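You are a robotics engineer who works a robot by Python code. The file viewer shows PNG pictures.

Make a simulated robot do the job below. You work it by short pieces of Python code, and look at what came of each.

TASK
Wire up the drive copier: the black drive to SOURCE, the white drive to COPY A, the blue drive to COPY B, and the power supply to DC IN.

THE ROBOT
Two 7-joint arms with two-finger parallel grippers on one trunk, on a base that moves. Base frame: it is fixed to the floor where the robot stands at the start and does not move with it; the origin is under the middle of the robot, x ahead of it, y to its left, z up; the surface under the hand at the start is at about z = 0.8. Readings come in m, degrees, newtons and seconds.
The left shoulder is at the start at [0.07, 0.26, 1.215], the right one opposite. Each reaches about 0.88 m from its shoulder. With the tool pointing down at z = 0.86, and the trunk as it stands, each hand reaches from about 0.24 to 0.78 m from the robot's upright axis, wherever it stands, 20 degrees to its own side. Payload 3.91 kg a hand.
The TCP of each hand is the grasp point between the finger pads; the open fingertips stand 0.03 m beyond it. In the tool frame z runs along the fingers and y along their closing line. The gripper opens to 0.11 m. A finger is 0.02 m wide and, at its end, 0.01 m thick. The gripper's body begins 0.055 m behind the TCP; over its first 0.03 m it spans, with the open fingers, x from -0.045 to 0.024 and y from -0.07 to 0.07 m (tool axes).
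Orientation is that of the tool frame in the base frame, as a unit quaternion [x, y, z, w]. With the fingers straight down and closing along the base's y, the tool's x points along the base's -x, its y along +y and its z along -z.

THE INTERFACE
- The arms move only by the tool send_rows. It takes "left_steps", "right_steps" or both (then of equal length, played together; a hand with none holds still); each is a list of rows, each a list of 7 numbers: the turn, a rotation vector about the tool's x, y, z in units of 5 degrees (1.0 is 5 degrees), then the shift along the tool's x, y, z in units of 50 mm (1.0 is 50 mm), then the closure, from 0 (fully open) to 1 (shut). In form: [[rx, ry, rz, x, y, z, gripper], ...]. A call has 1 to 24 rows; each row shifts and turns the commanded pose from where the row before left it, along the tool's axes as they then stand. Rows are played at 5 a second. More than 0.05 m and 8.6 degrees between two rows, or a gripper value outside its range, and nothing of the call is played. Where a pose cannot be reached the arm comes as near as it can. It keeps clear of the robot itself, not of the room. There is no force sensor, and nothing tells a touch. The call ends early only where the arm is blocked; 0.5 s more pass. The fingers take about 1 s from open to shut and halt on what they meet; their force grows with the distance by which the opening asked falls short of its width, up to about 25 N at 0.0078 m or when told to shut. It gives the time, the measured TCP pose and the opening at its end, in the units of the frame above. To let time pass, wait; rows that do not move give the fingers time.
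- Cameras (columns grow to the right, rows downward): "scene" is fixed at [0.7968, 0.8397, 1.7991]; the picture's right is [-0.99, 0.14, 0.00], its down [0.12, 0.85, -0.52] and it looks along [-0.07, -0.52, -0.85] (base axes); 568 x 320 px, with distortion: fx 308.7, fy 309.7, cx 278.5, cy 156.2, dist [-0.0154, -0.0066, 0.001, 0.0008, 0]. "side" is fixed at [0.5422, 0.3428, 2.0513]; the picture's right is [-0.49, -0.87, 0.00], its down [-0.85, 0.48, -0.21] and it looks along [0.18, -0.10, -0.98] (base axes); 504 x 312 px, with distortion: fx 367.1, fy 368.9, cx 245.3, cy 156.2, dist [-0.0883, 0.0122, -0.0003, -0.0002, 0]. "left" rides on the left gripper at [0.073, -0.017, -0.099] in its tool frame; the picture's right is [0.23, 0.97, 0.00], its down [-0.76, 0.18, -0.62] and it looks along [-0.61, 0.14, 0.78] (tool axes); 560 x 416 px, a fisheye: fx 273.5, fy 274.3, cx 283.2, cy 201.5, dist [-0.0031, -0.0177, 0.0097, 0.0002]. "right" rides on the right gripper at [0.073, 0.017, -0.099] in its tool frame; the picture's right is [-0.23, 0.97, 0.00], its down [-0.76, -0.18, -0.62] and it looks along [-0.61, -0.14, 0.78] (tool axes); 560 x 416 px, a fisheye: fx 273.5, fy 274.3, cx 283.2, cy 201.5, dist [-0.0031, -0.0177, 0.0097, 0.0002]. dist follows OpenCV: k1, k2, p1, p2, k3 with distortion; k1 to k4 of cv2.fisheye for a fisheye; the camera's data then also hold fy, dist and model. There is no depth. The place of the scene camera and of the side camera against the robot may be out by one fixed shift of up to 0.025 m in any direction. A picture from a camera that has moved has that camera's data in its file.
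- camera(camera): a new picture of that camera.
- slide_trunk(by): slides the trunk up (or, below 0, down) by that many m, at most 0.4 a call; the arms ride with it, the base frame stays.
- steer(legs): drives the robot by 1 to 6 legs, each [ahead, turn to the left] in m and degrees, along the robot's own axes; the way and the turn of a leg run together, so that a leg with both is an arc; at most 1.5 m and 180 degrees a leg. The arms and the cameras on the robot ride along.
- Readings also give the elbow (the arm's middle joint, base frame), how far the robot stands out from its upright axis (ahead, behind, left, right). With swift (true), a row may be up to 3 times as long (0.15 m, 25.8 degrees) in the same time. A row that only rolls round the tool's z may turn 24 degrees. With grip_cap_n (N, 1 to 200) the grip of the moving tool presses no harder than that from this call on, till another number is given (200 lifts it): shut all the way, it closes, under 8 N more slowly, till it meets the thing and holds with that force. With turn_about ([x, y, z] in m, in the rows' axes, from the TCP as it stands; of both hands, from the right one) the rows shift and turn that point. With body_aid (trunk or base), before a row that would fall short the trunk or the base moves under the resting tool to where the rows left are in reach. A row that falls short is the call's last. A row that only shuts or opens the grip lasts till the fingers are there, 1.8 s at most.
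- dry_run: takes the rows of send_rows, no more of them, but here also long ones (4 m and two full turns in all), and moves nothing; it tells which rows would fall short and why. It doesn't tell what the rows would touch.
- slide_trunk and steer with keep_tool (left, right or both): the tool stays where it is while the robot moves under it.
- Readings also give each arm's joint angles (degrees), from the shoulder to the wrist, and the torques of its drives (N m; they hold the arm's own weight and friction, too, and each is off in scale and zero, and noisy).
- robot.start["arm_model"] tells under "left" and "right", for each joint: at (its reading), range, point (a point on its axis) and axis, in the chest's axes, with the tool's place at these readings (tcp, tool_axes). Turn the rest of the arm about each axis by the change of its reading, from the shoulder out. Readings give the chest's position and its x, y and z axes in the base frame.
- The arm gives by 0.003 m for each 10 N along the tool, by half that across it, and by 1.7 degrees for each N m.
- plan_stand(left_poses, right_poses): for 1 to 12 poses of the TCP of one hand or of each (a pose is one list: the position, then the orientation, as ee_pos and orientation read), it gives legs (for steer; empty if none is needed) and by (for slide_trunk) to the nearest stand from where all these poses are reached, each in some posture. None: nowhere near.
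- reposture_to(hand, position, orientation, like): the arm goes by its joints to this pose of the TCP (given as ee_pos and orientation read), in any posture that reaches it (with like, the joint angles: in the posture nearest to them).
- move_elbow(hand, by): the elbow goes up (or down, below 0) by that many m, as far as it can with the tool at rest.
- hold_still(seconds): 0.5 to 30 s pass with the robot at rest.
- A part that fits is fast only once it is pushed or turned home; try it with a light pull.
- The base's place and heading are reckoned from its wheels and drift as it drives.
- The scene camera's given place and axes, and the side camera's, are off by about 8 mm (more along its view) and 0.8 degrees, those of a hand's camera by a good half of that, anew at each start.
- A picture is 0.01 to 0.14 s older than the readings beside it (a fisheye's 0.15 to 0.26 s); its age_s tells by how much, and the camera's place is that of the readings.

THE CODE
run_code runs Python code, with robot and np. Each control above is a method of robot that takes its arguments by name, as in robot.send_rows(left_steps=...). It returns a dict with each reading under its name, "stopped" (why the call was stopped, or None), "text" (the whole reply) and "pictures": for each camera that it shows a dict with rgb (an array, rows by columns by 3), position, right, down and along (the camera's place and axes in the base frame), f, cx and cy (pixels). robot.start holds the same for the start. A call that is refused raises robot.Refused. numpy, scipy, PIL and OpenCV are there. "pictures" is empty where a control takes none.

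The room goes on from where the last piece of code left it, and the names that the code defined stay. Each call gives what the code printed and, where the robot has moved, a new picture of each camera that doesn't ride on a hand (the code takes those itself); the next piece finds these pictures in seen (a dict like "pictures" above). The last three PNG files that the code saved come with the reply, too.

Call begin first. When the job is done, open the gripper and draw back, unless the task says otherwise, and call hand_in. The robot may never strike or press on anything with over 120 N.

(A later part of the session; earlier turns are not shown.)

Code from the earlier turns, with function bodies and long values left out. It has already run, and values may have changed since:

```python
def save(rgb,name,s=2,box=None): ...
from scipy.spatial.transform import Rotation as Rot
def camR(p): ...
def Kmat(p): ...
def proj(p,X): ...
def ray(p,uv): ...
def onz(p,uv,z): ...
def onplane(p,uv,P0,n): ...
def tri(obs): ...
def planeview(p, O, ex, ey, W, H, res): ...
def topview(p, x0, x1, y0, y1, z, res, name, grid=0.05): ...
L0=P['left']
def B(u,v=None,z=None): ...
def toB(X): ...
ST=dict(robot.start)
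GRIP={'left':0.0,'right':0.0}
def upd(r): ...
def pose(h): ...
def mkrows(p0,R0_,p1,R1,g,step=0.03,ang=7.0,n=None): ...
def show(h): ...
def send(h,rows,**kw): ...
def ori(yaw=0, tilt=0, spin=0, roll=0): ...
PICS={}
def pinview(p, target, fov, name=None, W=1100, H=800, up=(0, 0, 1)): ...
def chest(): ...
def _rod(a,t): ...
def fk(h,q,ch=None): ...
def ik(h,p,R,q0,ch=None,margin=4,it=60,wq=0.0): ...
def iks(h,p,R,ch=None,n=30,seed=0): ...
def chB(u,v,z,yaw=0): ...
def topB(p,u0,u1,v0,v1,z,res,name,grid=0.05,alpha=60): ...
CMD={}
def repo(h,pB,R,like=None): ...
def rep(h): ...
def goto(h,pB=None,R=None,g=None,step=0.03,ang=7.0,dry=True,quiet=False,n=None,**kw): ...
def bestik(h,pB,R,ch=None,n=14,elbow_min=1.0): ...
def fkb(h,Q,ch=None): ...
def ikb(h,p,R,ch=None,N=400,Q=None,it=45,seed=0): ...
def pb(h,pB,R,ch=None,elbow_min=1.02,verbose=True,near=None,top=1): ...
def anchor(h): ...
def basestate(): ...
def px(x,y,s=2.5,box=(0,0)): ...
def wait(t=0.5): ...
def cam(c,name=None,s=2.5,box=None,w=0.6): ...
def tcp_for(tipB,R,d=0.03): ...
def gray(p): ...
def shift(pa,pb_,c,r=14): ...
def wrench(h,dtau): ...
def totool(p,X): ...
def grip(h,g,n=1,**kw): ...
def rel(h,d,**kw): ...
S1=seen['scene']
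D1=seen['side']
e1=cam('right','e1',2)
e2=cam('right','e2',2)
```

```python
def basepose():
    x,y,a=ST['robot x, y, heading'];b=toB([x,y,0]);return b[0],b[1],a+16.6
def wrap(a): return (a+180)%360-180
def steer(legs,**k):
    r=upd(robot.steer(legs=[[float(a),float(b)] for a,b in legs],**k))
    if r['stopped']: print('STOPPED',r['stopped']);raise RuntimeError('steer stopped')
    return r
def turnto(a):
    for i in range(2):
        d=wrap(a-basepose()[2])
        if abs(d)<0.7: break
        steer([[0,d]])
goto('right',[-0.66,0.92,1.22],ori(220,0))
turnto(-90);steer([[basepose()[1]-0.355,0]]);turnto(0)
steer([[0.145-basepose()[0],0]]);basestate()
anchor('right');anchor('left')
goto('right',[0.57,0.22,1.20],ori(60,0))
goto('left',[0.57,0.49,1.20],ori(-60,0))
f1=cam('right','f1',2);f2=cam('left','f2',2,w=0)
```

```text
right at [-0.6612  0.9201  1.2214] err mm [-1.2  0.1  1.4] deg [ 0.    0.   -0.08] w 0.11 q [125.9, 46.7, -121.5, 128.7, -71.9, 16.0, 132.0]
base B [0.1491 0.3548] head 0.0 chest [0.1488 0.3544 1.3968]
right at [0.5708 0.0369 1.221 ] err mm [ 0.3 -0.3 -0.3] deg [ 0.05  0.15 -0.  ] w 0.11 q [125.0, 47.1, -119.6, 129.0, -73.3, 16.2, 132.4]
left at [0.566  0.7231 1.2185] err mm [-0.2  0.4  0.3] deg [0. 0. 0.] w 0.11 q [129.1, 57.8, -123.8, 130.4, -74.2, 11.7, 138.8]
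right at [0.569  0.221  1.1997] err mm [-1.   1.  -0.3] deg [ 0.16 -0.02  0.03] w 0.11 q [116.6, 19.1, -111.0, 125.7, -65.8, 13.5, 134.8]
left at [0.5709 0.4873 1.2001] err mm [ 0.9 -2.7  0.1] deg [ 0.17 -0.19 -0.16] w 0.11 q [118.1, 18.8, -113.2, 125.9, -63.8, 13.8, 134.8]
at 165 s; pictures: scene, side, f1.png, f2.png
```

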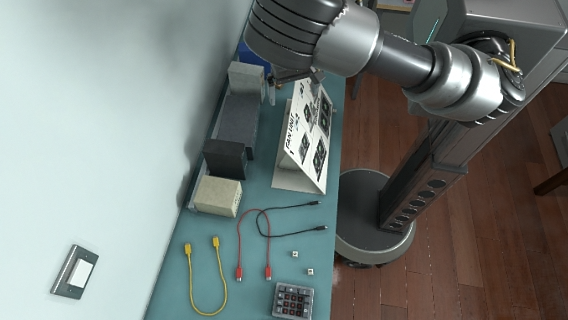

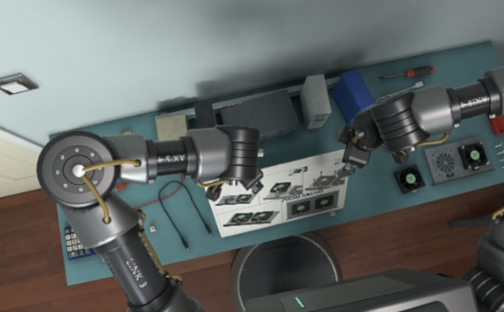

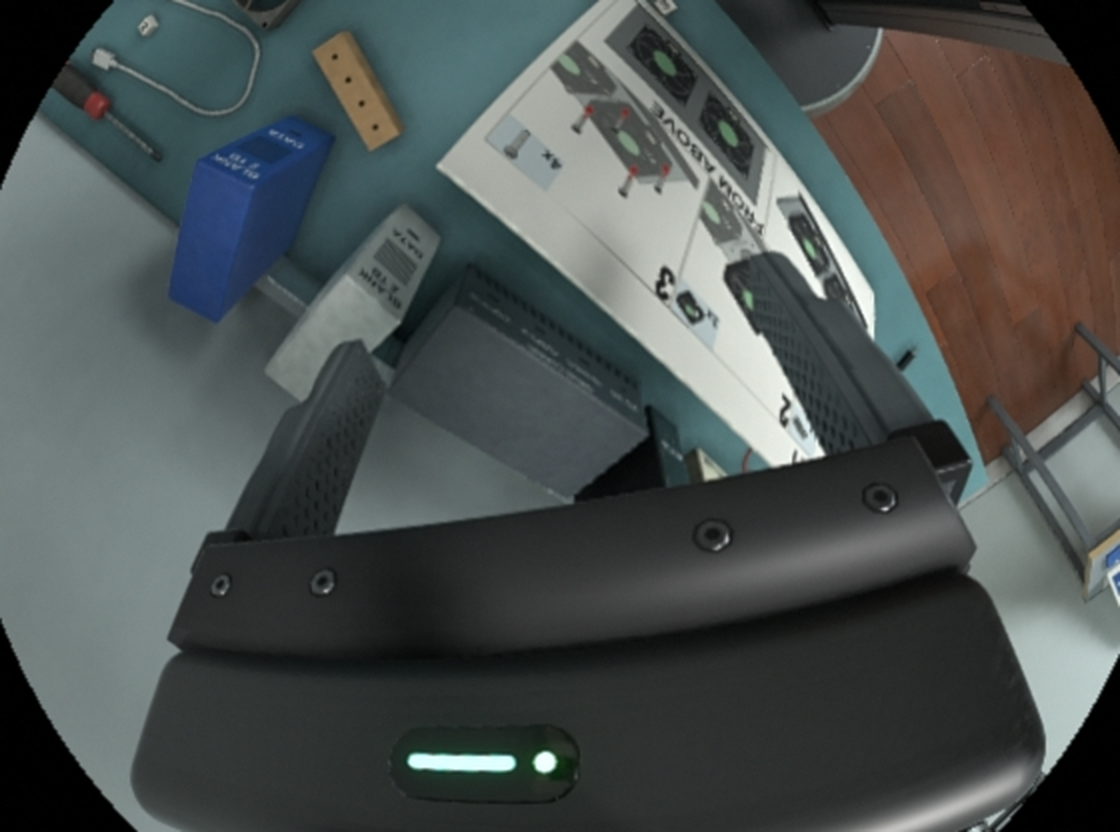

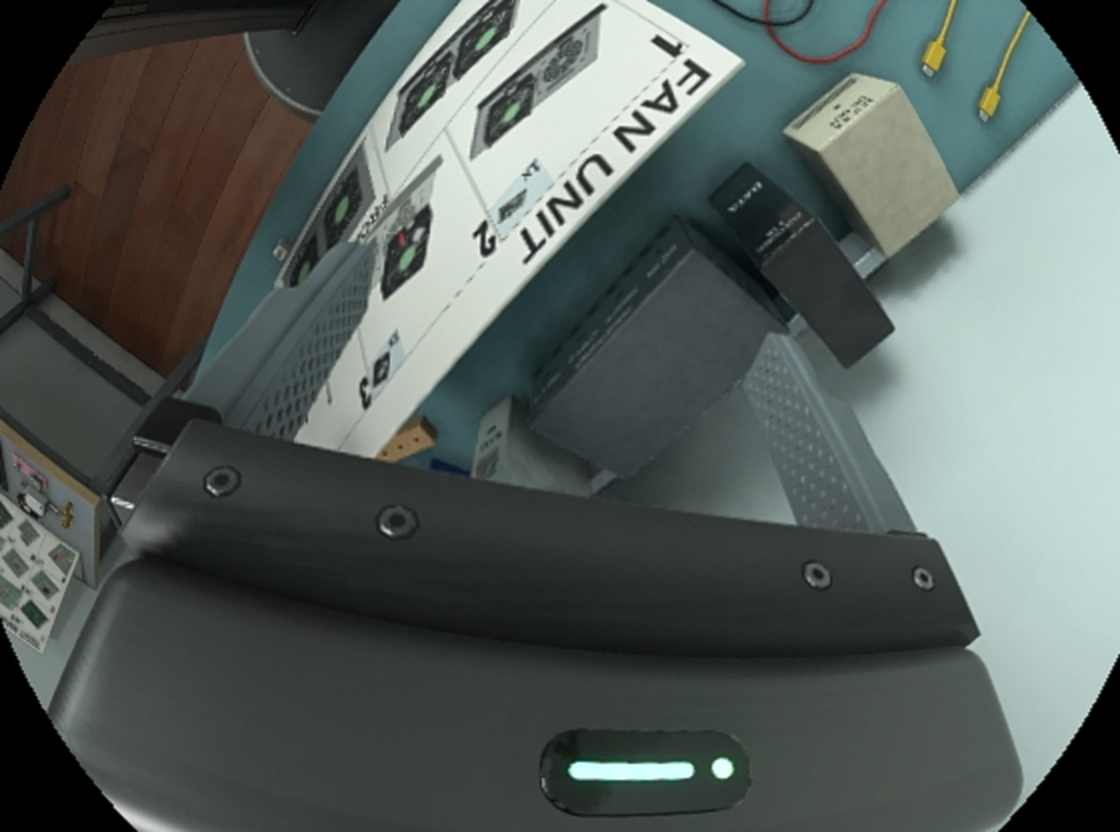

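```python
pr=[toB(onz(f1,px(*u_,2),1.061)) for u_ in[(439,167),(770,466)]];pl=[toB(onz(f2,px(*u_,2),1.061)) for u_ in[(745,63),(378,458)]]
print(pr,pl)
```

```text
[array([0.5976, 0.1679, 1.061 ]), array([0.5865, 0.4316, 1.061 ])] [array([0.5796, 0.5897, 1.061 ]), array([0.5925, 0.2903, 1.061 ])]
at 165 s; pictures: none, as the robot has not moved
```

```python
def goto2(tl,tr,g=None,step=0.03,ang=7.0,quiet=False,dry=True,n=None):
    T={'left':tl,'right':tr};N=1
    for h in T:
        p0,R0_=CMD[h];pB,R=T[h];R=R0_ if R is None else R;T[h]=(B(pB),R)
        N=max(N,len(mkrows(p0,R0_,T[h][0],R,0,step,ang)))
        if g is not None: GRIP[h]=g
    if n: N=n
    rows={h:mkrows(*CMD[h],*T[h],GRIP[h],n=N) for h in T}
    if dry:
        t=robot.dry_run(**{h+'_steps':mkrows(*CMD[h],*T[h],GRIP[h],n=min(N,24)) for h in T})['text']
        if 'every row is in reach' not in t: print('DRY:',t);raise RuntimeError('unreachable')
    for i in range(0,N,24):
        r=upd(robot.send_rows(left_steps=rows['left'][i:i+24],right_steps=rows['right'][i:i+24]))
        if r['stopped']: print(r['text']);raise RuntimeError('stopped')
    for h in T:
        CMD[h]=T[h]
        if not quiet: rep(h)
    return r
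def rel2(d,**k): return goto2((toB(CMD['left'][0])+d,None),(toB(CMD['right'][0])+d,None),**k)
def Rz(a): return Rot.from_euler('z',a,degrees=True).as_matrix()
yw=2.45;cc=np.array([0.5885,0.379,1.062]);ev=Rz(yw)@[0,1,0]
RL_=Rz(yw)@ori(0,-30,90);RR_=Rz(yw)@ori(0,-30,-90);dn=toB(RL_[:,2])
gl=cc+0.115*ev;gr=cc-0.115*ev
goto2((gl-0.07*dn,RL_),(gr-0.07*dn,RR_),g=0.5)
goto2((gl+0.012*dn,RL_),(gr+0.012*dn,RR_),step=0.015)
f3=cam('right','f3',2);f4=cam('left','f4',2,w=0)
```

```text
left at [0.6195 0.4956 1.1233] err mm [1.  0.2 0.7] deg [-0.06 -0.12  0.04] w 0.0552 q [105.1, 11.2, -126.6, 88.4, -63.7, 45.0, 76.1]
right at [0.6286 0.2671 1.1208] err mm [ 0.2  1.5 -1.8] deg [-0.06 -0.12  0.04] w 0.055 q [103.9, 1.0, -126.6, 79.4, -66.1, 48.8, 71.5]
left at [0.5785 0.4944 1.052 ] err mm [0.9 0.7 0.4] deg [-0.22 -0.14  0.08] w 0.0552 q [97.1, 12.8, -126.6, 94.5, -58.4, 34.0, 82.1]
right at [0.5882 0.2658 1.0516] err mm [ 0.8  2.  -0. ] deg [-0.06 -0.12  0.04] w 0.055 q [95.9, 3.7, -125.2, 86.2, -61.6, 37.4, 78.2]
at 171 s; pictures: scene, side, f3.png, f4.png
```

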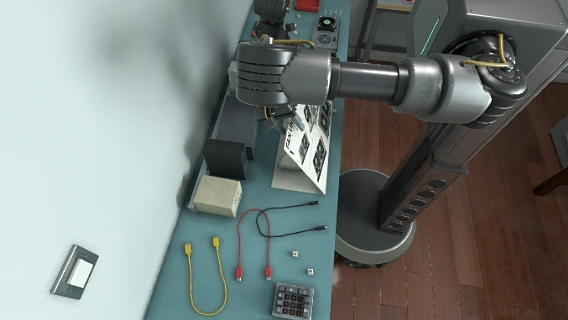

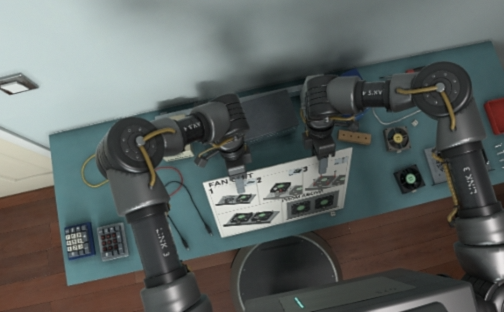

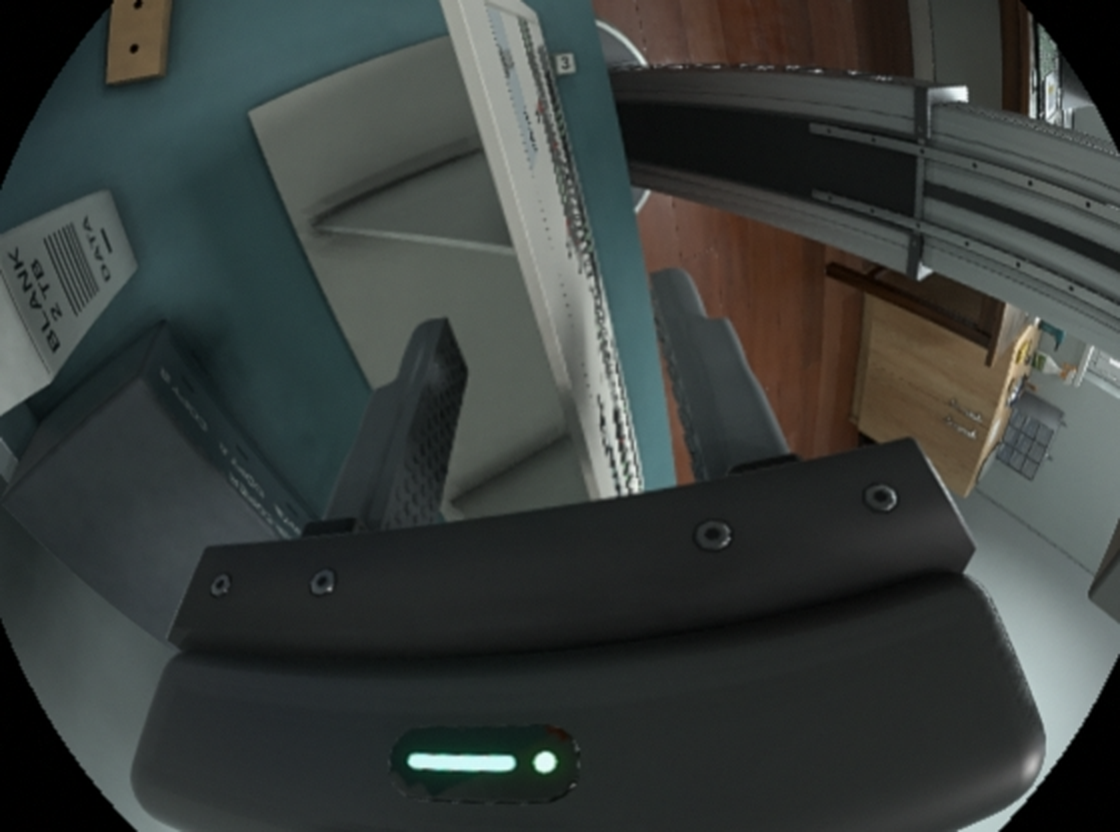

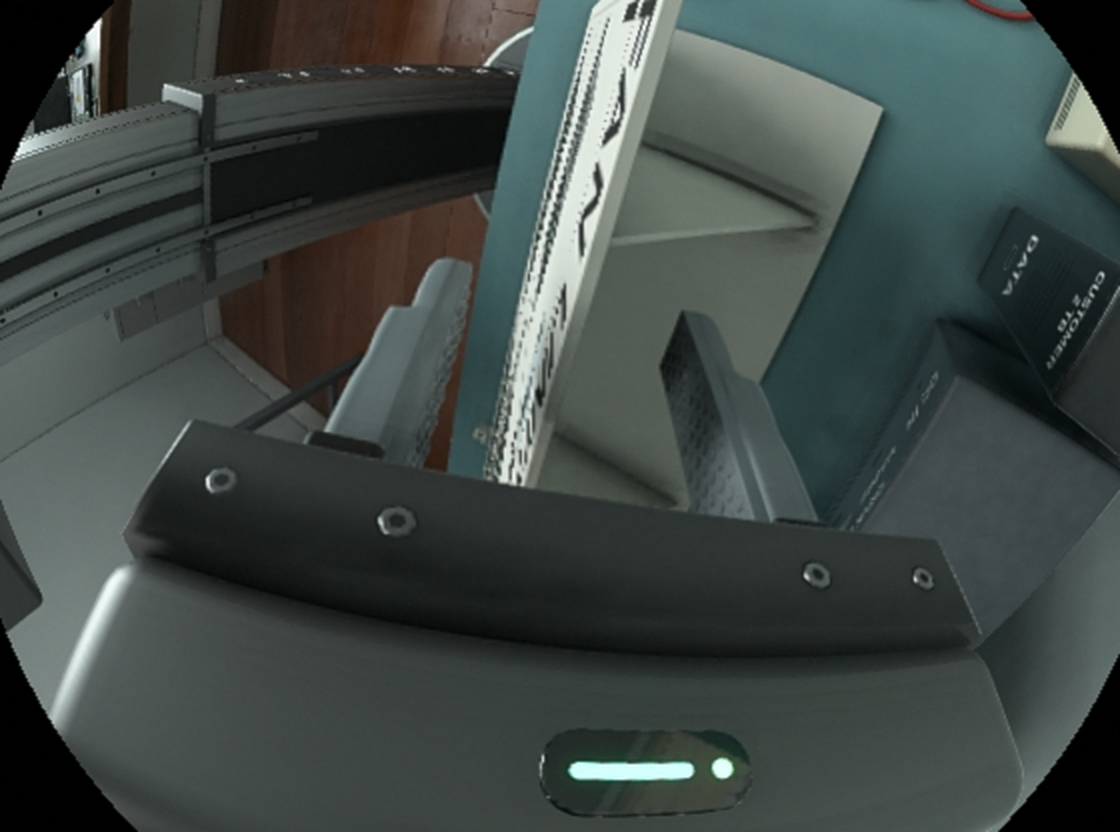

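```python
def tplane(p,uv,z): return totool(p,onplane(p,uv,p['tcp']+z*p['Rt'][:,2],p['Rt'][:,2]))
for uv in [(441,0),(458,0),(556,385),(570,385),(592,498),(603,497)]: print('R',tplane(f3,px(*uv,2),-0.012))
for uv in [(444,318),(654,273)]: print('Rf',tplane(f3,px(*uv,2),0.03))
for uv in [(684,0),(666,0),(558,415),(546,412),(535,488),(525,486)]: print('L',tplane(f4,px(*uv,2),-0.012))
for uv in [(472,265),(683,311)]: print('Lf',tplane(f4,px(*uv,2),0.03))
```

```text
R [ 0.0859  0.0028 -0.012 ]
R [ 0.0851  0.0052 -0.012 ]
R [ 0.0145  0.0026 -0.012 ]
R [ 0.0139  0.0052 -0.012 ]
R [-0.019   0.0029 -0.012 ]
R [-0.0192  0.0054 -0.012 ]
Rf [ 0.0132 -0.0295  0.03  ]
Rf [0.0132 0.0273 0.03  ]
L [ 0.0844 -0.0028 -0.012 ]
L [ 0.0835 -0.0054 -0.012 ]
L [ 0.0025 -0.0033 -0.012 ]
L [ 0.0027 -0.0059 -0.012 ]
L [-0.0205 -0.0036 -0.012 ]
L [-0.0204 -0.0061 -0.012 ]
Lf [ 0.0122 -0.0289  0.03  ]
Lf [0.012  0.0289 0.03  ]
at 171 s; pictures: none, as the robot has not moved
```

```python
gl2=gl+0.022*dn-0.0045*toB(RL_[:,1]);gr2=gr+0.022*dn+0.0049*toB(RR_[:,1])
goto2((gl2,RL_),(gr2,RR_),g=0.85,n=4)
rel2(np.zeros(3),g=1.0,n=5)
W=lambda:(ST['left_width'],ST['right_width'])
g0=cam('right','g0',0);g0l=cam('left','g0l',0,w=0);print(W())
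tl0=np.array(ST['left_joint torques']);tr0=np.array(ST['right_joint torques'])
rel2(np.array([0.004,0,0.012]),n=4)
def slipchk(w=0.6):
    a=cam('right',w=w);b=cam('left',w=0)
    print('t',ST['time_s'],W(),[shift(g0,a,c,10).round(2) for c in cR],[shift(g0l,b,c,10).round(2) for c in cL]);return a,b
cR=[px(520,110,2),px(600,420,2)];cL=[px(600,190,2),px(550,330,2)]
slipchk()
print(wrench('left',np.array(ST['left_joint torques'])-tl0),wrench('right',np.array(ST['right_joint torques'])-tr0))
a,b=slipchk(10)
save(a['rgb'],'g1.png',2)
```

```text
left at [0.5694 0.4933 1.0465] err mm [0.7 0.1 1.3] deg [-0.22 -0.14  0.08] w 0.0161 q [96.1, 13.2, -126.2, 95.8, -58.0, 32.4, 83.2]
right at [0.5776 0.2633 1.0455] err mm [-0.6 -0.2  0.1] deg [-0.06 -0.12  0.04] w 0.0165 q [95.0, 4.3, -124.7, 88.0, -61.2, 35.6, 79.4]
left at [0.5693 0.493  1.0465] err mm [ 0.6 -0.3  1.3] deg [-0.15 -0.05  0.07] w 0.0027 q [96.1, 13.0, -126.3, 95.7, -58.0, 32.5, 82.9]
right at [0.5775 0.2631 1.046 ] err mm [-0.7 -0.4  0.6] deg [-0.02 -0.01 -0.06] w 0.0032 q [95.0, 4.3, -124.6, 88.0, -61.3, 35.7, 79.6]
(0.0027, 0.0032)
left at [0.5741 0.4945 1.0566] err mm [ 1.4  1.3 -0.6] deg [-0.22 -0.14  0.08] w 0.0027 q [97.4, 13.3, -125.7, 96.0, -58.8, 33.4, 83.0]
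right at [0.5832 0.2636 1.0578] err mm [1.  0.1 0.4] deg [-0.17 -0.21 -0.09] w 0.0032 q [96.3, 4.4, -124.1, 88.1, -62.0, 36.7, 79.3]
t 176.2 (0.0027, 0.0032) [array([-0.08,  0.16], dtype=float32), array([nan, nan])] [array([0.03, 0.05], dtype=float32), array([-0.02,  0.01], dtype=float32)]
[-1.1958  1.3238  0.9518] [-0.2767 -1.5963  2.2048]
t 186.2 (0.0027, 0.0032) [array([-0.09,  0.17], dtype=float32), array([nan, nan])] [array([0.01, 0.01], dtype=float32), array([-0.03,  0.01], dtype=float32)]
at 186 s; pictures: scene, side, g1.png
```

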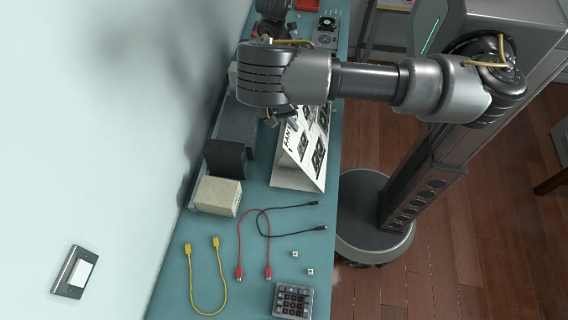

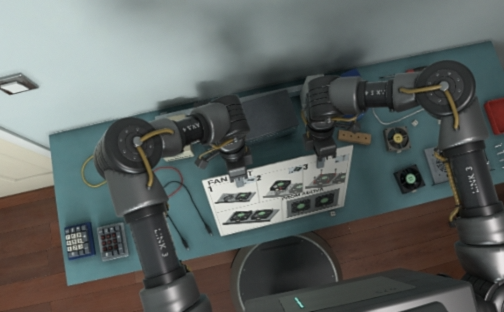

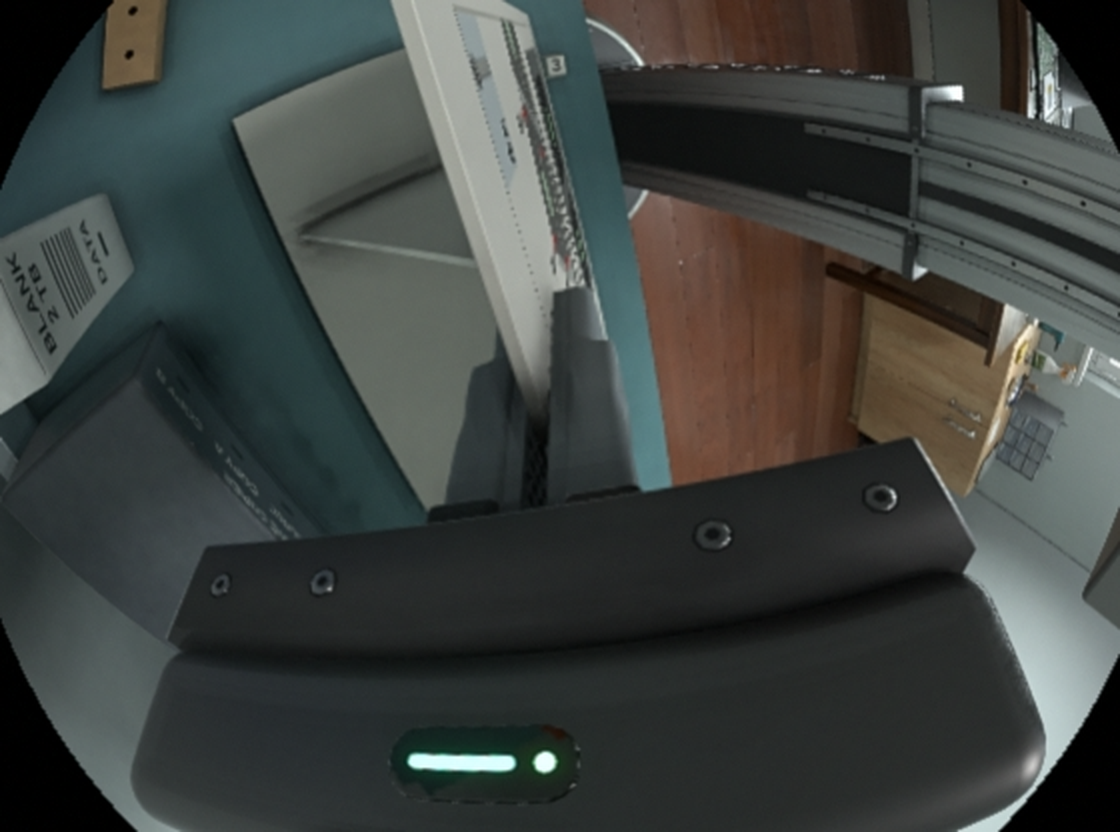

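```python
cR=[px(490,110,2),px(545,150,2)]
rel2(np.array([0.045,0,0.03]),step=0.008);slipchk()
rel2(np.array([0.0,0,0.04]),step=0.008);slipchk(4)
```

```text
left at [0.618  0.4922 1.0868] err mm [ 0.3 -1.1 -0.4] deg [-0.13 -0.21  0.06] w 0.0027 q [101.7, 9.9, -128.6, 87.0, -60.5, 42.5, 76.8]
right at [0.6277 0.2632 1.0869] err mm [ 0.5 -0.3 -0.5] deg [-0.08 -0.28 -0.12] w 0.0032 q [100.8, 0.7, -128.8, 78.5, -62.7, 46.5, 72.4]
t 189.1 (0.0027, 0.0032) [array([nan, nan]), array([-0.04,  0.37], dtype=float32)] [array([0.03, 0.06], dtype=float32), array([-0.02, -0.03], dtype=float32)]
left at [0.6166 0.4931 1.1261] err mm [-1.1 -0.1 -1.1] deg [-0.22 -0.14  0.08] w 0.0027 q [105.8, 11.1, -126.6, 89.5, -62.9, 45.1, 77.3]
right at [0.6265 0.2639 1.1275] err mm [-0.7  0.4  0.1] deg [-0.17 -0.21 -0.09] w 0.0032 q [105.0, 1.6, -126.7, 81.0, -65.3, 49.0, 72.7]
t 194.5 (0.0027, 0.0032) [array([nan, nan]), array([-0.05,  0.33], dtype=float32)] [array([0.02, 0.02], dtype=float32), array([-0.3 ,  0.28], dtype=float32)]
at 195 s; pictures: scene, side
```

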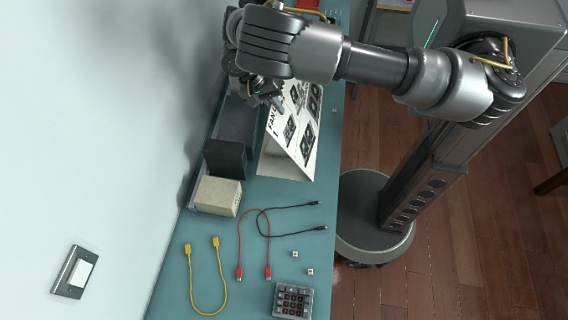

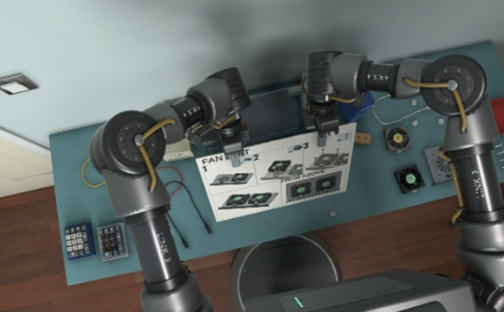

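```python
print('legs',toB(onz(L0,(1272/2.5,398/2.5),0)),toB(onz(L0,(1378/2.5,262/2.5),0)))
slipchk(12)
def held():
    assert min(W())>0.002,('lost',W())
held()
rel2(np.array([0.0,0,-0.03]),step=0.01);held()
def robframe(h):
    x,y,a=ST['robot x, y, heading'];return None
def carry_cmd(fn):
    # keep commanded poses in the chest frame through a base move
    c,C=chest();x,y,a=ST['robot x, y, heading'];R0b=Rz(a);o0=np.array([x,y,0])
    fn()
    x,y,a=ST['robot x, y, heading'];R1b=Rz(a);o1=np.array([x,y,0])
    for h in CMD:
        p,R=CMD[h];CMD[h]=(R1b@R0b.T@(p-o0)+o1,R1b@R0b.T@R)
def legs1():
    steer([[-0.40,0]]);held();print(W())
    turnto(-90);held()
    steer([[-(0.95-basepose()[1]),0]]);held()
    turnto(180);held()
carry_cmd(legs1);basestate();rep('left');rep('right')
a,b=slipchk();save(a['rgb'],'h1.png',2);save(b['rgb'],'h2.png',2)
```

```text
legs [0.0819 2.0844 0.    ] [-0.4398  2.0919  0.    ]
t 206.5 (0.0027, 0.0032) [array([ 9.48, 19.38], dtype=float32), array([-0.06,  0.33], dtype=float32)] [array([0.04, 0.01], dtype=float32), array([-0.05,  0.14], dtype=float32)]
left at [0.6189 0.4937 1.0955] err mm [ 1.2  0.4 -1.7] deg [-0.27 -0.31 -0.23] w 0.0027 q [102.4, 10.4, -127.6, 87.4, -61.9, 42.9, 76.3]
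right at [0.6263 0.2626 1.097 ] err mm [-0.9 -0.9 -0.4] deg [-0.21 -0.22 -0.25] w 0.0032 q [101.5, 1.0, -127.6, 79.0, -64.2, 46.8, 72.3]
(0.0027, 0.0032)
base B [-0.2489  0.94  ] head 179.6 chest [-0.2504  0.9385  1.3955]
left at [-0.7176  0.7981  1.0962] err mm [ 1.  -6.7 -1. ] deg [0.   0.37 0.19] w 0.0027 q [102.4, 10.2, -127.5, 87.2, -62.1, 42.8, 76.2]
right at [-0.7269  1.0283  1.0969] err mm [-0.4 -6.3 -0.5] deg [-0.14  0.16  0.22] w 0.0032 q [101.4, 1.3, -127.4, 79.1, -64.2, 46.5, 72.3]
t 225.0 (0.0027, 0.0032) [array([-0.17,  0.92], dtype=float32), array([-0.02,  0.46], dtype=float32)] [array([0.04, 0.06], dtype=float32), array([-4.94, -5.16], dtype=float32)]
at 225 s; pictures: scene, side, h1.png, h2.png
```

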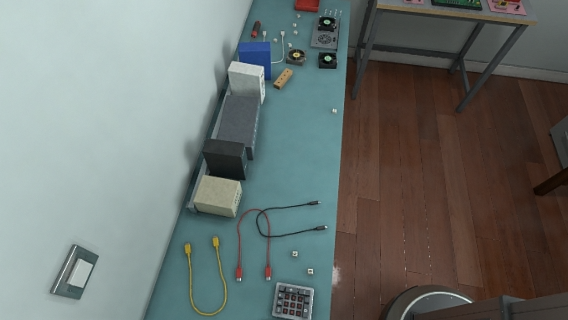

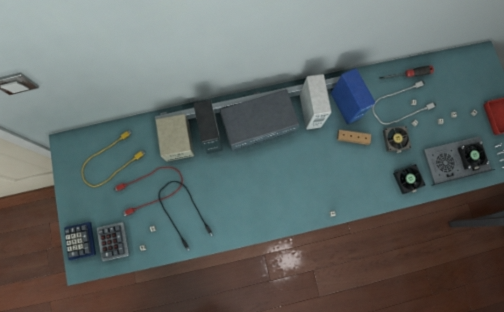

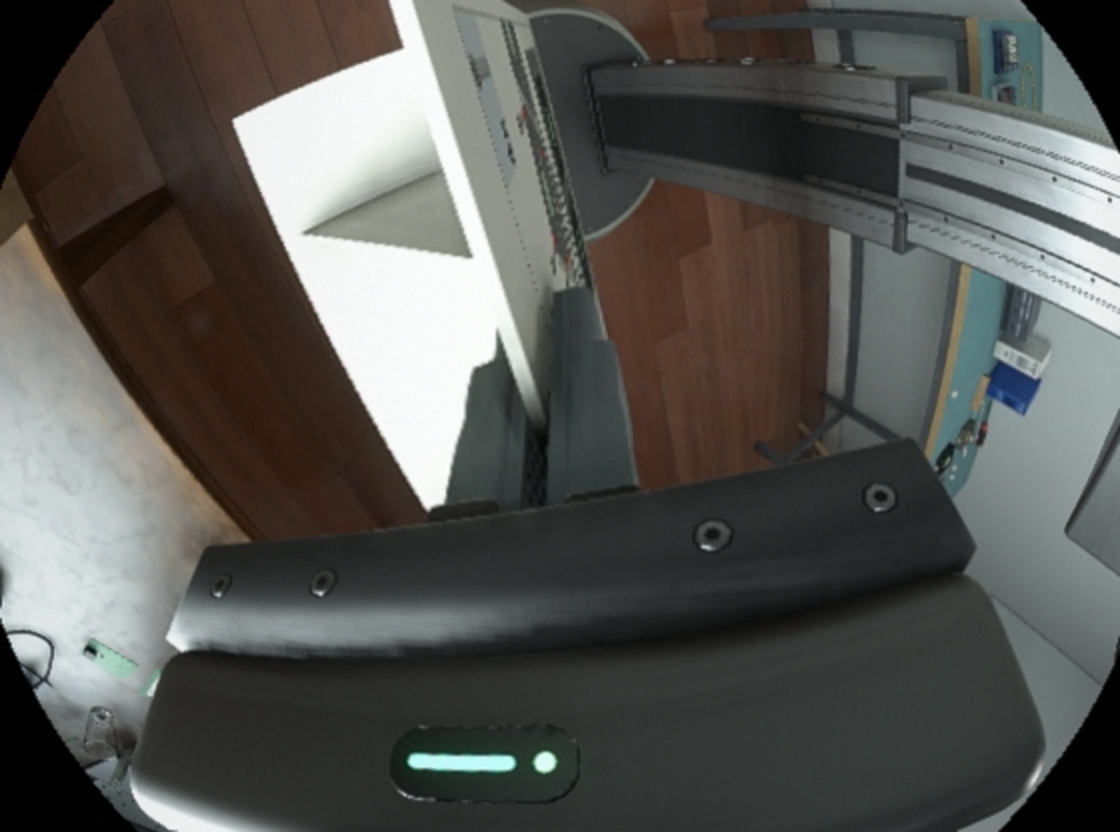

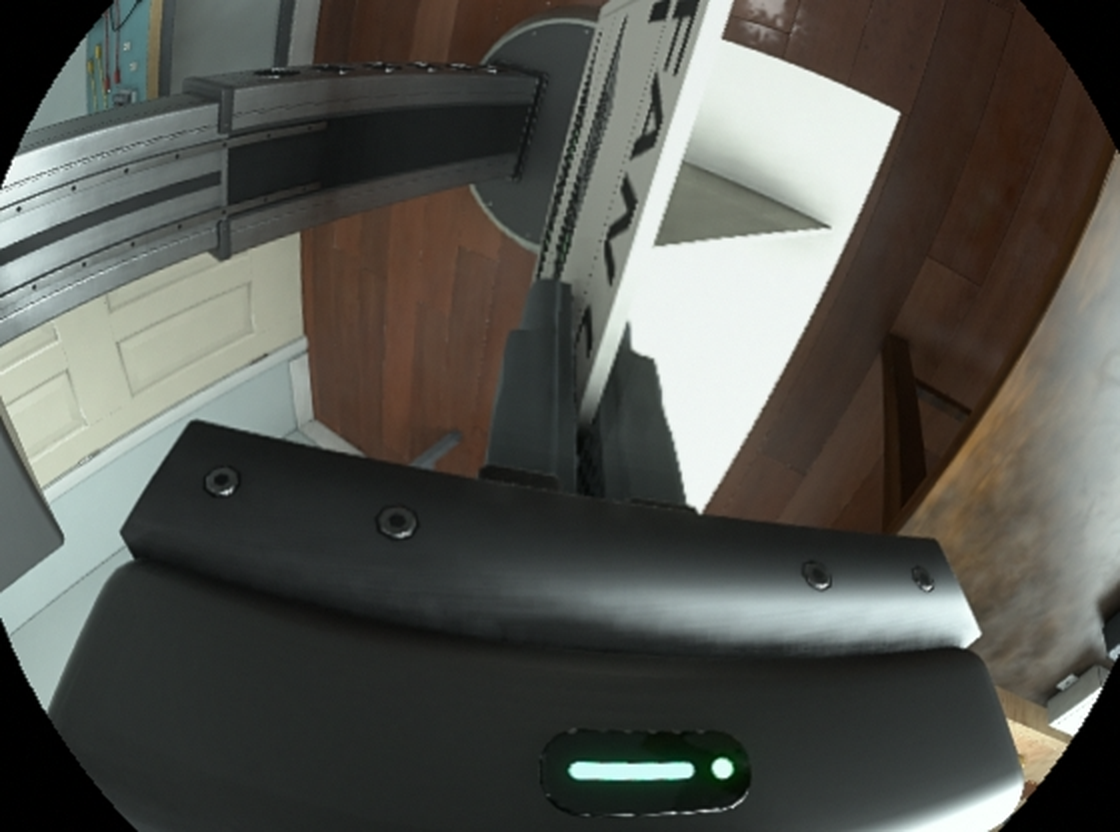

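```python
for uv in [(26,222),(118,397),(245,540),(88,640),(100,738)]: print('R',toB(onz(a,px(*uv,2),0.757)))
for uv in [(1118,185),(1003,398),(897,533),(1000,690)]: print('L',toB(onz(b,px(*uv,2),0.757)))
print('leg',toB(onz(a,px(165,195,2),0)),toB(onz(b,px(897,337,2),0)))
print('plate corners',toB(onz(a,px(233,121,2),0.852)),toB(onz(b,px(900,113,2),0.852)))
```

```text
R [-0.9797  1.138   0.757 ]
R [-0.9789  0.9719  0.757 ]
R [-0.9588  0.7831  0.757 ]
R [-1.2223  0.7617  0.757 ]
R [-1.3888  0.5999  0.757 ]
L [-0.9529  0.6382  0.757 ]
L [-0.962   0.8411  0.757 ]
L [-0.9678  1.0114  0.757 ]
L [-1.2602  1.124   0.757 ]
leg [-1.0351  1.0885  0.    ] [-1.0323  1.0695  0.    ]
plate corners [-0.7875  1.1171  0.852 ] [-0.7674  0.6996  0.852 ]
at 225 s; pictures: none, as the robot has not moved
```

```python
carry_cmd(lambda:steer([[0.385,0]]));held();basestate()
a,b=slipchk();save(a['rgb'],'h1.png',2);save(b['rgb'],'h2.png',2);rep('left');rep('right')
```

```text
base B [-0.6318  0.937 ] head 179.9 chest [-0.6323  0.9368  1.3953]
t 228.3 (0.0027, 0.0032) [array([0.09, 0.69], dtype=float32), array([0.05, 0.65], dtype=float32)] [array([-0.46,  0.12], dtype=float32), array([-1.15,  4.52], dtype=float32)]
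left at [-1.0995  0.7963  1.0965] err mm [ 1.3 -3.1 -0.7] deg [0.09 0.54 0.08] w 0.0027 q [102.4, 10.2, -127.5, 87.3, -62.1, 42.8, 76.2]
right at [-1.1089  1.0255  1.0967] err mm [ 1.  -3.6 -0.7] deg [-0.08  0.25 -0.06] w 0.0032 q [101.4, 1.3, -127.4, 79.1, -64.2, 46.5, 72.3]
at 228 s; pictures: scene, side, h1.png, h2.png
```

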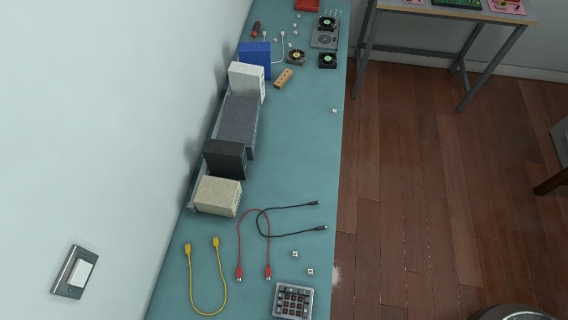

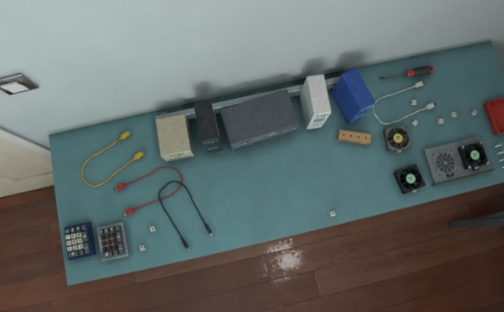

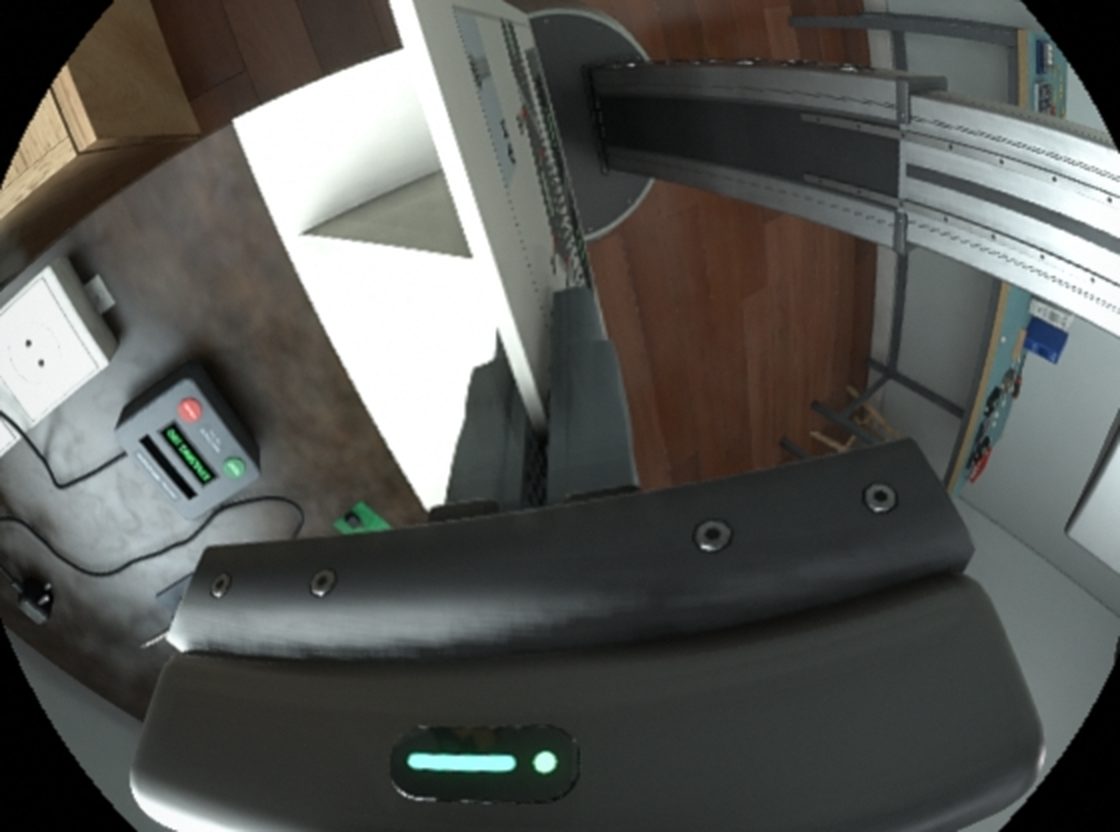

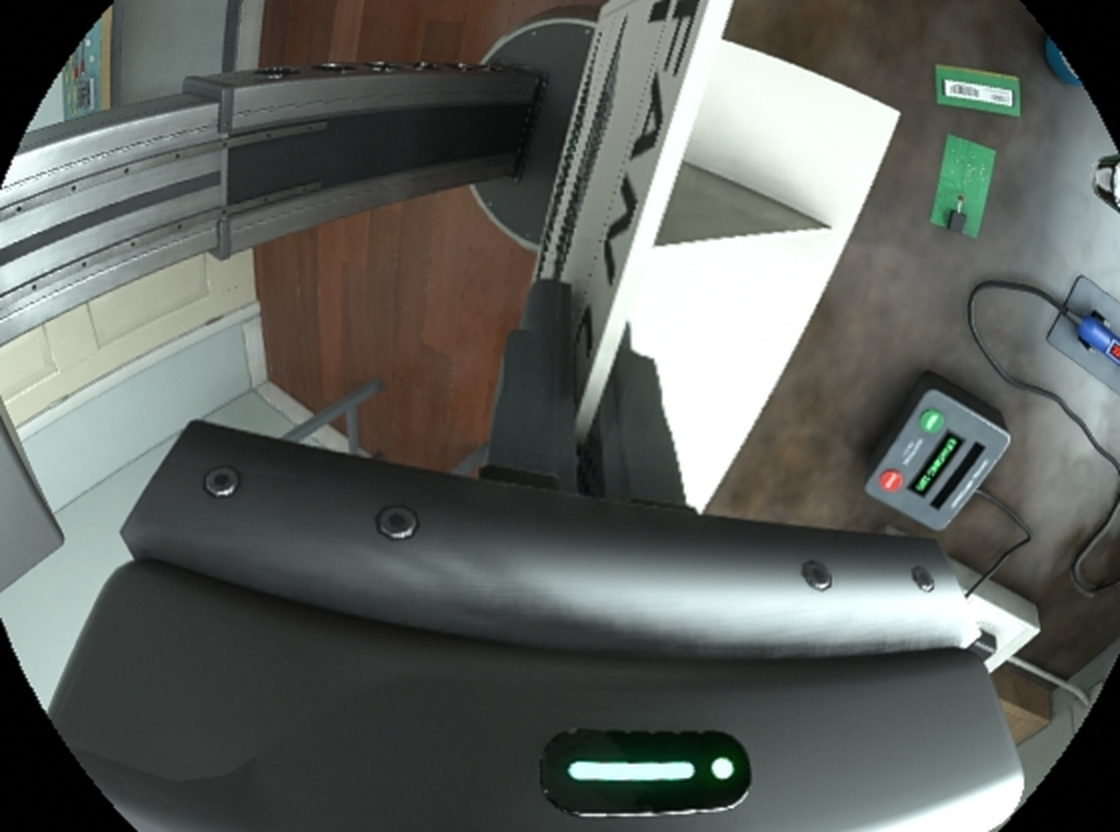

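```python
for uv in [(936,66),(938,103),(931,222)]: print('L',toB(onz(b,px(*uv,2),0.757)))
print('plate corners',toB(onz(a,px(233,121,2),0.852)),toB(onz(b,px(900,113,2),0.852)),'table end',toB(onz(a,px(200,140,2),0.757)))
rel2(np.array([0,0,-0.072]),step=0.012);held()
rel2(np.array([0,0,-0.002]),quiet=True)
T0={h:np.array(ST[h+'_joint torques']) for h in CMD}
for i in range(16):
    rel2(np.array([0,0,-0.002]),quiet=True,dry=False);held()
    F=[wrench(h,np.array(ST[h+'_joint torques'])-T0[h]) for h in('left','right')]
    print(round(CMD['left'][0][2]-1.0452+0.8,4),F[0].round(1),F[1].round(1))
    if F[0][2]+F[1][2]<-5: break
```

```text
L [-1.1667  0.644   0.757 ]
L [-1.1784  0.6695  0.757 ]
L [-1.2117  0.7538  0.757 ]
plate corners [-1.1705  1.1162  0.852 ] [-1.1499  0.6986  0.852 ] table end [-1.2053  1.1193  0.757 ]
left at [-1.0998  0.797   1.0237] err mm [ 1.  -2.3 -1.5] deg [ 0.07  0.46 -0.09] w 0.0027 q [93.0, 8.4, -128.2, 79.7, -61.9, 37.8, 72.0]
right at [-1.1103  1.0264  1.0247] err mm [-0.4 -2.8 -0.7] deg [-0.08  0.25 -0.06] w 0.0032 q [92.9, -1.2, -130.9, 71.7, -61.5, 43.0, 69.7]
0.776 [1.  0.6 0.3] [0.4 0.  0.6]
0.774 [0.9 0.2 0.1] [-0.3  0.2  0.8]
0.772 [0.9 0.  0.5] [ 0.1 -0.  -0.7]
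0.77 [-0.4  0.3  0.4] [ 0.4 -0.2  0. ]
0.768 [ 0.6 -0.1  0. ] [ 0.5  0.1 -1.1]
0.766 [-0.3  0.3 -0.1] [ 0.8  0.1 -0.2]
0.764 [0.5 0.6 0.2] [-0.2 -0.2  0.9]
0.762 [ 0.2  0.6 -0.4] [-0.  -0.2 -0. ]
0.76 [-0.1  0.1  0. ] [-0.2 -0.3  0.8]
0.758 [-0.1 -0.1  0.1] [0.5 0.4 0.8]
0.756 [ 0.5 -0.2  0.9] [0.5 0.  0.1]
0.754 [ 0.3 -0.6  0.6] [ 0.8  0.5 -0.1]
0.752 [ 0.  -0.1 -0.7] [ 1.5 -0.   1.1]
0.75 [-0.5  0.1 -2.1] [ 0.8  0.1 -0.7]
0.748 [ 0.1  0.9 -8.7] [ 1.7 -0.5 -6.4]
at 239 s; pictures: scene, side
```

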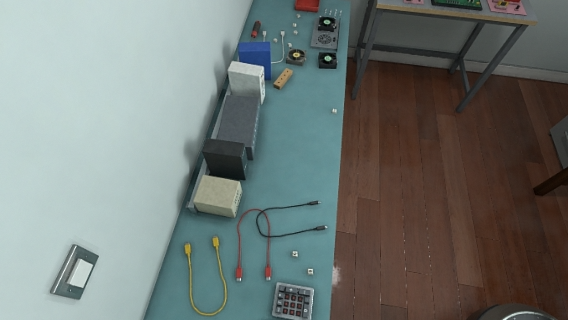

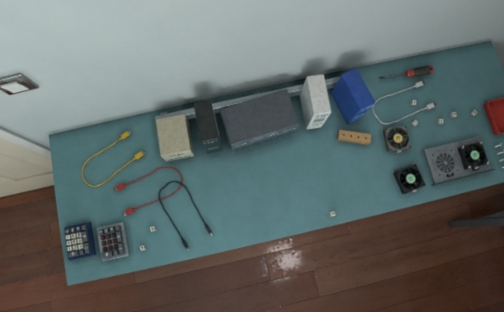

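```python
rel2(np.array([0,0,0.002]),quiet=True)
rel2(np.zeros(3),g=0.6,n=5,quiet=True)
park={h:(toB(CMD[h][0]),CMD[h][1].copy()) for h in CMD};park_base=basepose()
PICS['park_r']=cam('right');PICS['park_l']=cam('left',w=0)
dn=toB(CMD['left'][1][:,2])
rel2(-0.085*dn,step=0.015)
a=cam('right','h1',2);b=cam('left','h2',2,w=0)
```

```text
left at [-1.1447  0.7949  1.0692] err mm [-1.4 -2.7  0.4] deg [0.14 0.37 0.  ] w 0.0442 q [97.3, 5.3, -128.6, 69.9, -69.7, 46.5, 62.6]
right at [-1.1518  1.0243  1.0693] err mm [ 0.5 -3.1  0.3] deg [ 0.08  0.28 -0.02] w 0.0444 q [96.8, -6.0, -133.9, 59.6, -69.6, 54.0, 58.5]
at 244 s; pictures: scene, side, h1.png, h2.png
```

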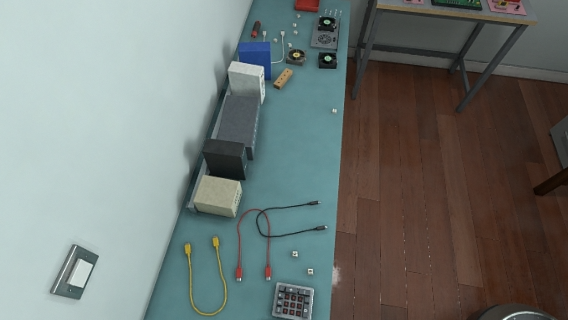

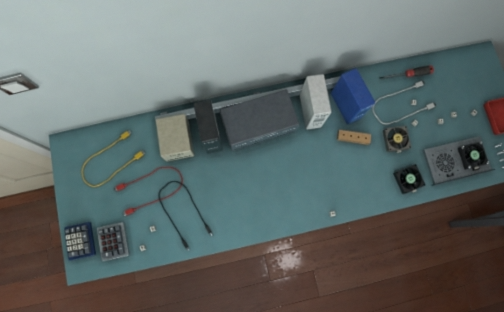

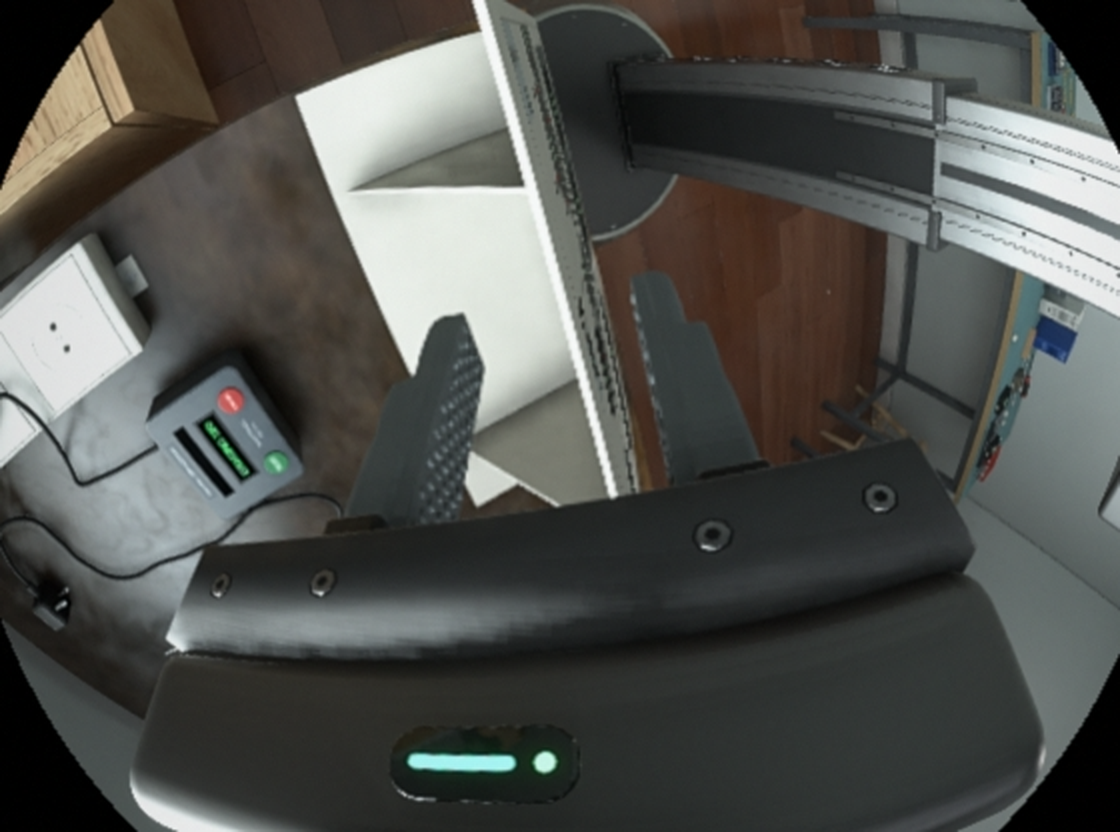

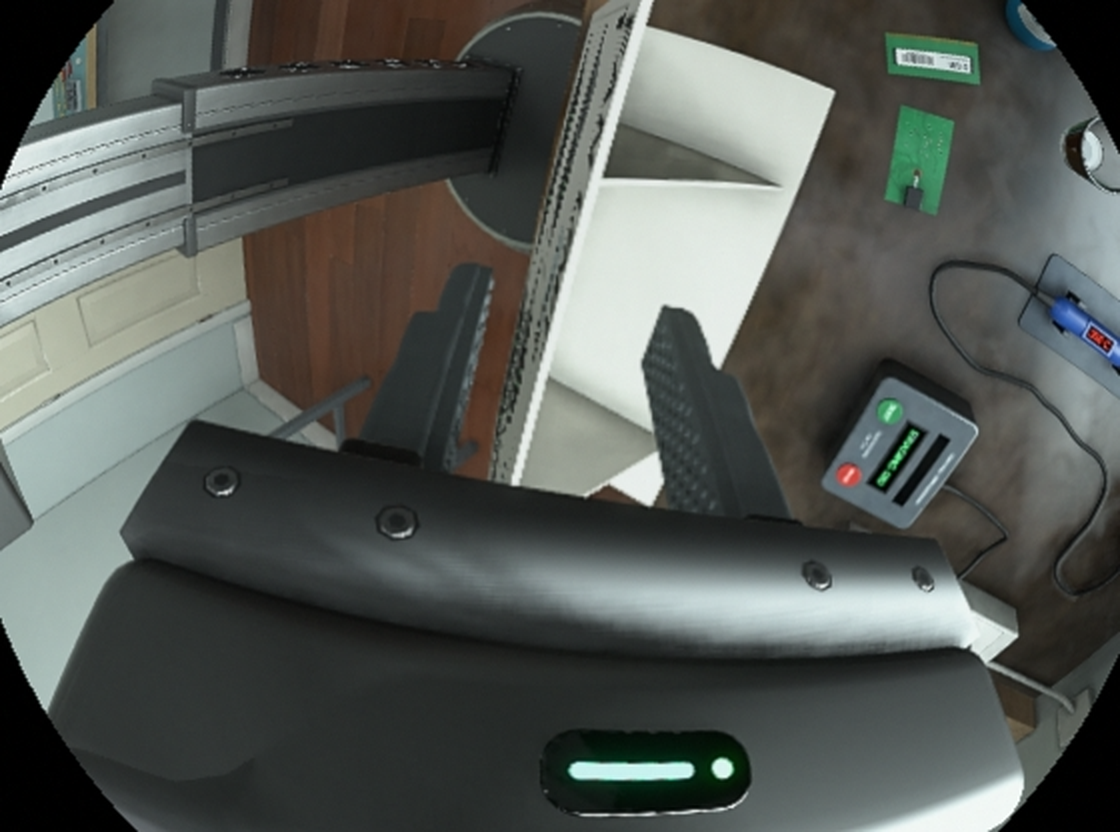

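```python
goto2(([-1.08,0.68,1.17],ori(180-60,0)),([-1.08,1.15,1.17],ori(180+60,0)),g=0.0)
steer([[-0.40,0]]);turnto(-90);steer([[basepose()[1]-0.38,0]]);turnto(0)
steer([[0.13-basepose()[0],0]]);basestate()
anchor('right');anchor('left')
goto2(([0.56,0.55,1.05],ori(-15,20)),([0.56,0.20,1.05],ori(15,20)))
i1=cam('right','i1',2.5);i2=cam('left','i2',2.5,w=0)
```

```text
left at [-1.0782  0.6762  1.1696] err mm [ 1.8 -3.8 -0.4] deg [ 0.23  0.28 -0.16] w 0.1097 q [112.0, 38.5, -114.3, 124.2, -71.7, 8.2, 113.4]
right at [-1.0817  1.1474  1.1675] err mm [-1.7 -2.6 -2.5] deg [-0.12  0.34  0.14] w 0.1096 q [111.9, 30.6, -114.1, 123.4, -69.3, 8.5, 120.4]
base B [0.1304 0.3842] head 0.5 chest [0.1304 0.3854 1.3964]
right at [0.5786 0.1769 1.1705] err mm [0.4 0.2 0.4] deg [-0.14  0.18 -0.  ] w 0.1096 q [112.0, 30.7, -113.8, 123.8, -69.5, 8.7, 120.8]
left at [0.5752 0.6452 1.1695] err mm [0.2 0.5 0.8] deg [0. 0. 0.] w 0.1097 q [112.0, 38.5, -114.1, 124.4, -71.9, 8.2, 113.6]
DRY: left hand would fall short: row 8 (row 8: joint 7 at its end (1 is at the shoulder); short by 0.009 m and 3.0 degrees; the last pose is in reach with the trunk moved by -0.15 m; with body_aid the robot looks for a place from which the rows are in reach)
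Traceback (most recent call last):
  File "code46", line 6, in <module>
    goto2(([0.56,0.55,1.05],ori(-15,20)),([0.56,0.20,1.05],ori(15,20)))
    ~~~~~^^^^^^^^^^^^^^^^^^^^^^^^^^^^^^^^^^^^^^^^^^^^^^^^^^^^^^^^^^^^^^
  File "code37", line 12, in goto2
    if 'every row is in reach' not in t: print('DRY:',t);raise RuntimeError('unreachable')
                                                         ^^^^^^^^^^^^^^^^^^^^^^^^^^^^^^^^^
RuntimeError: unreachable
at 267 s; pictures: scene, side
```

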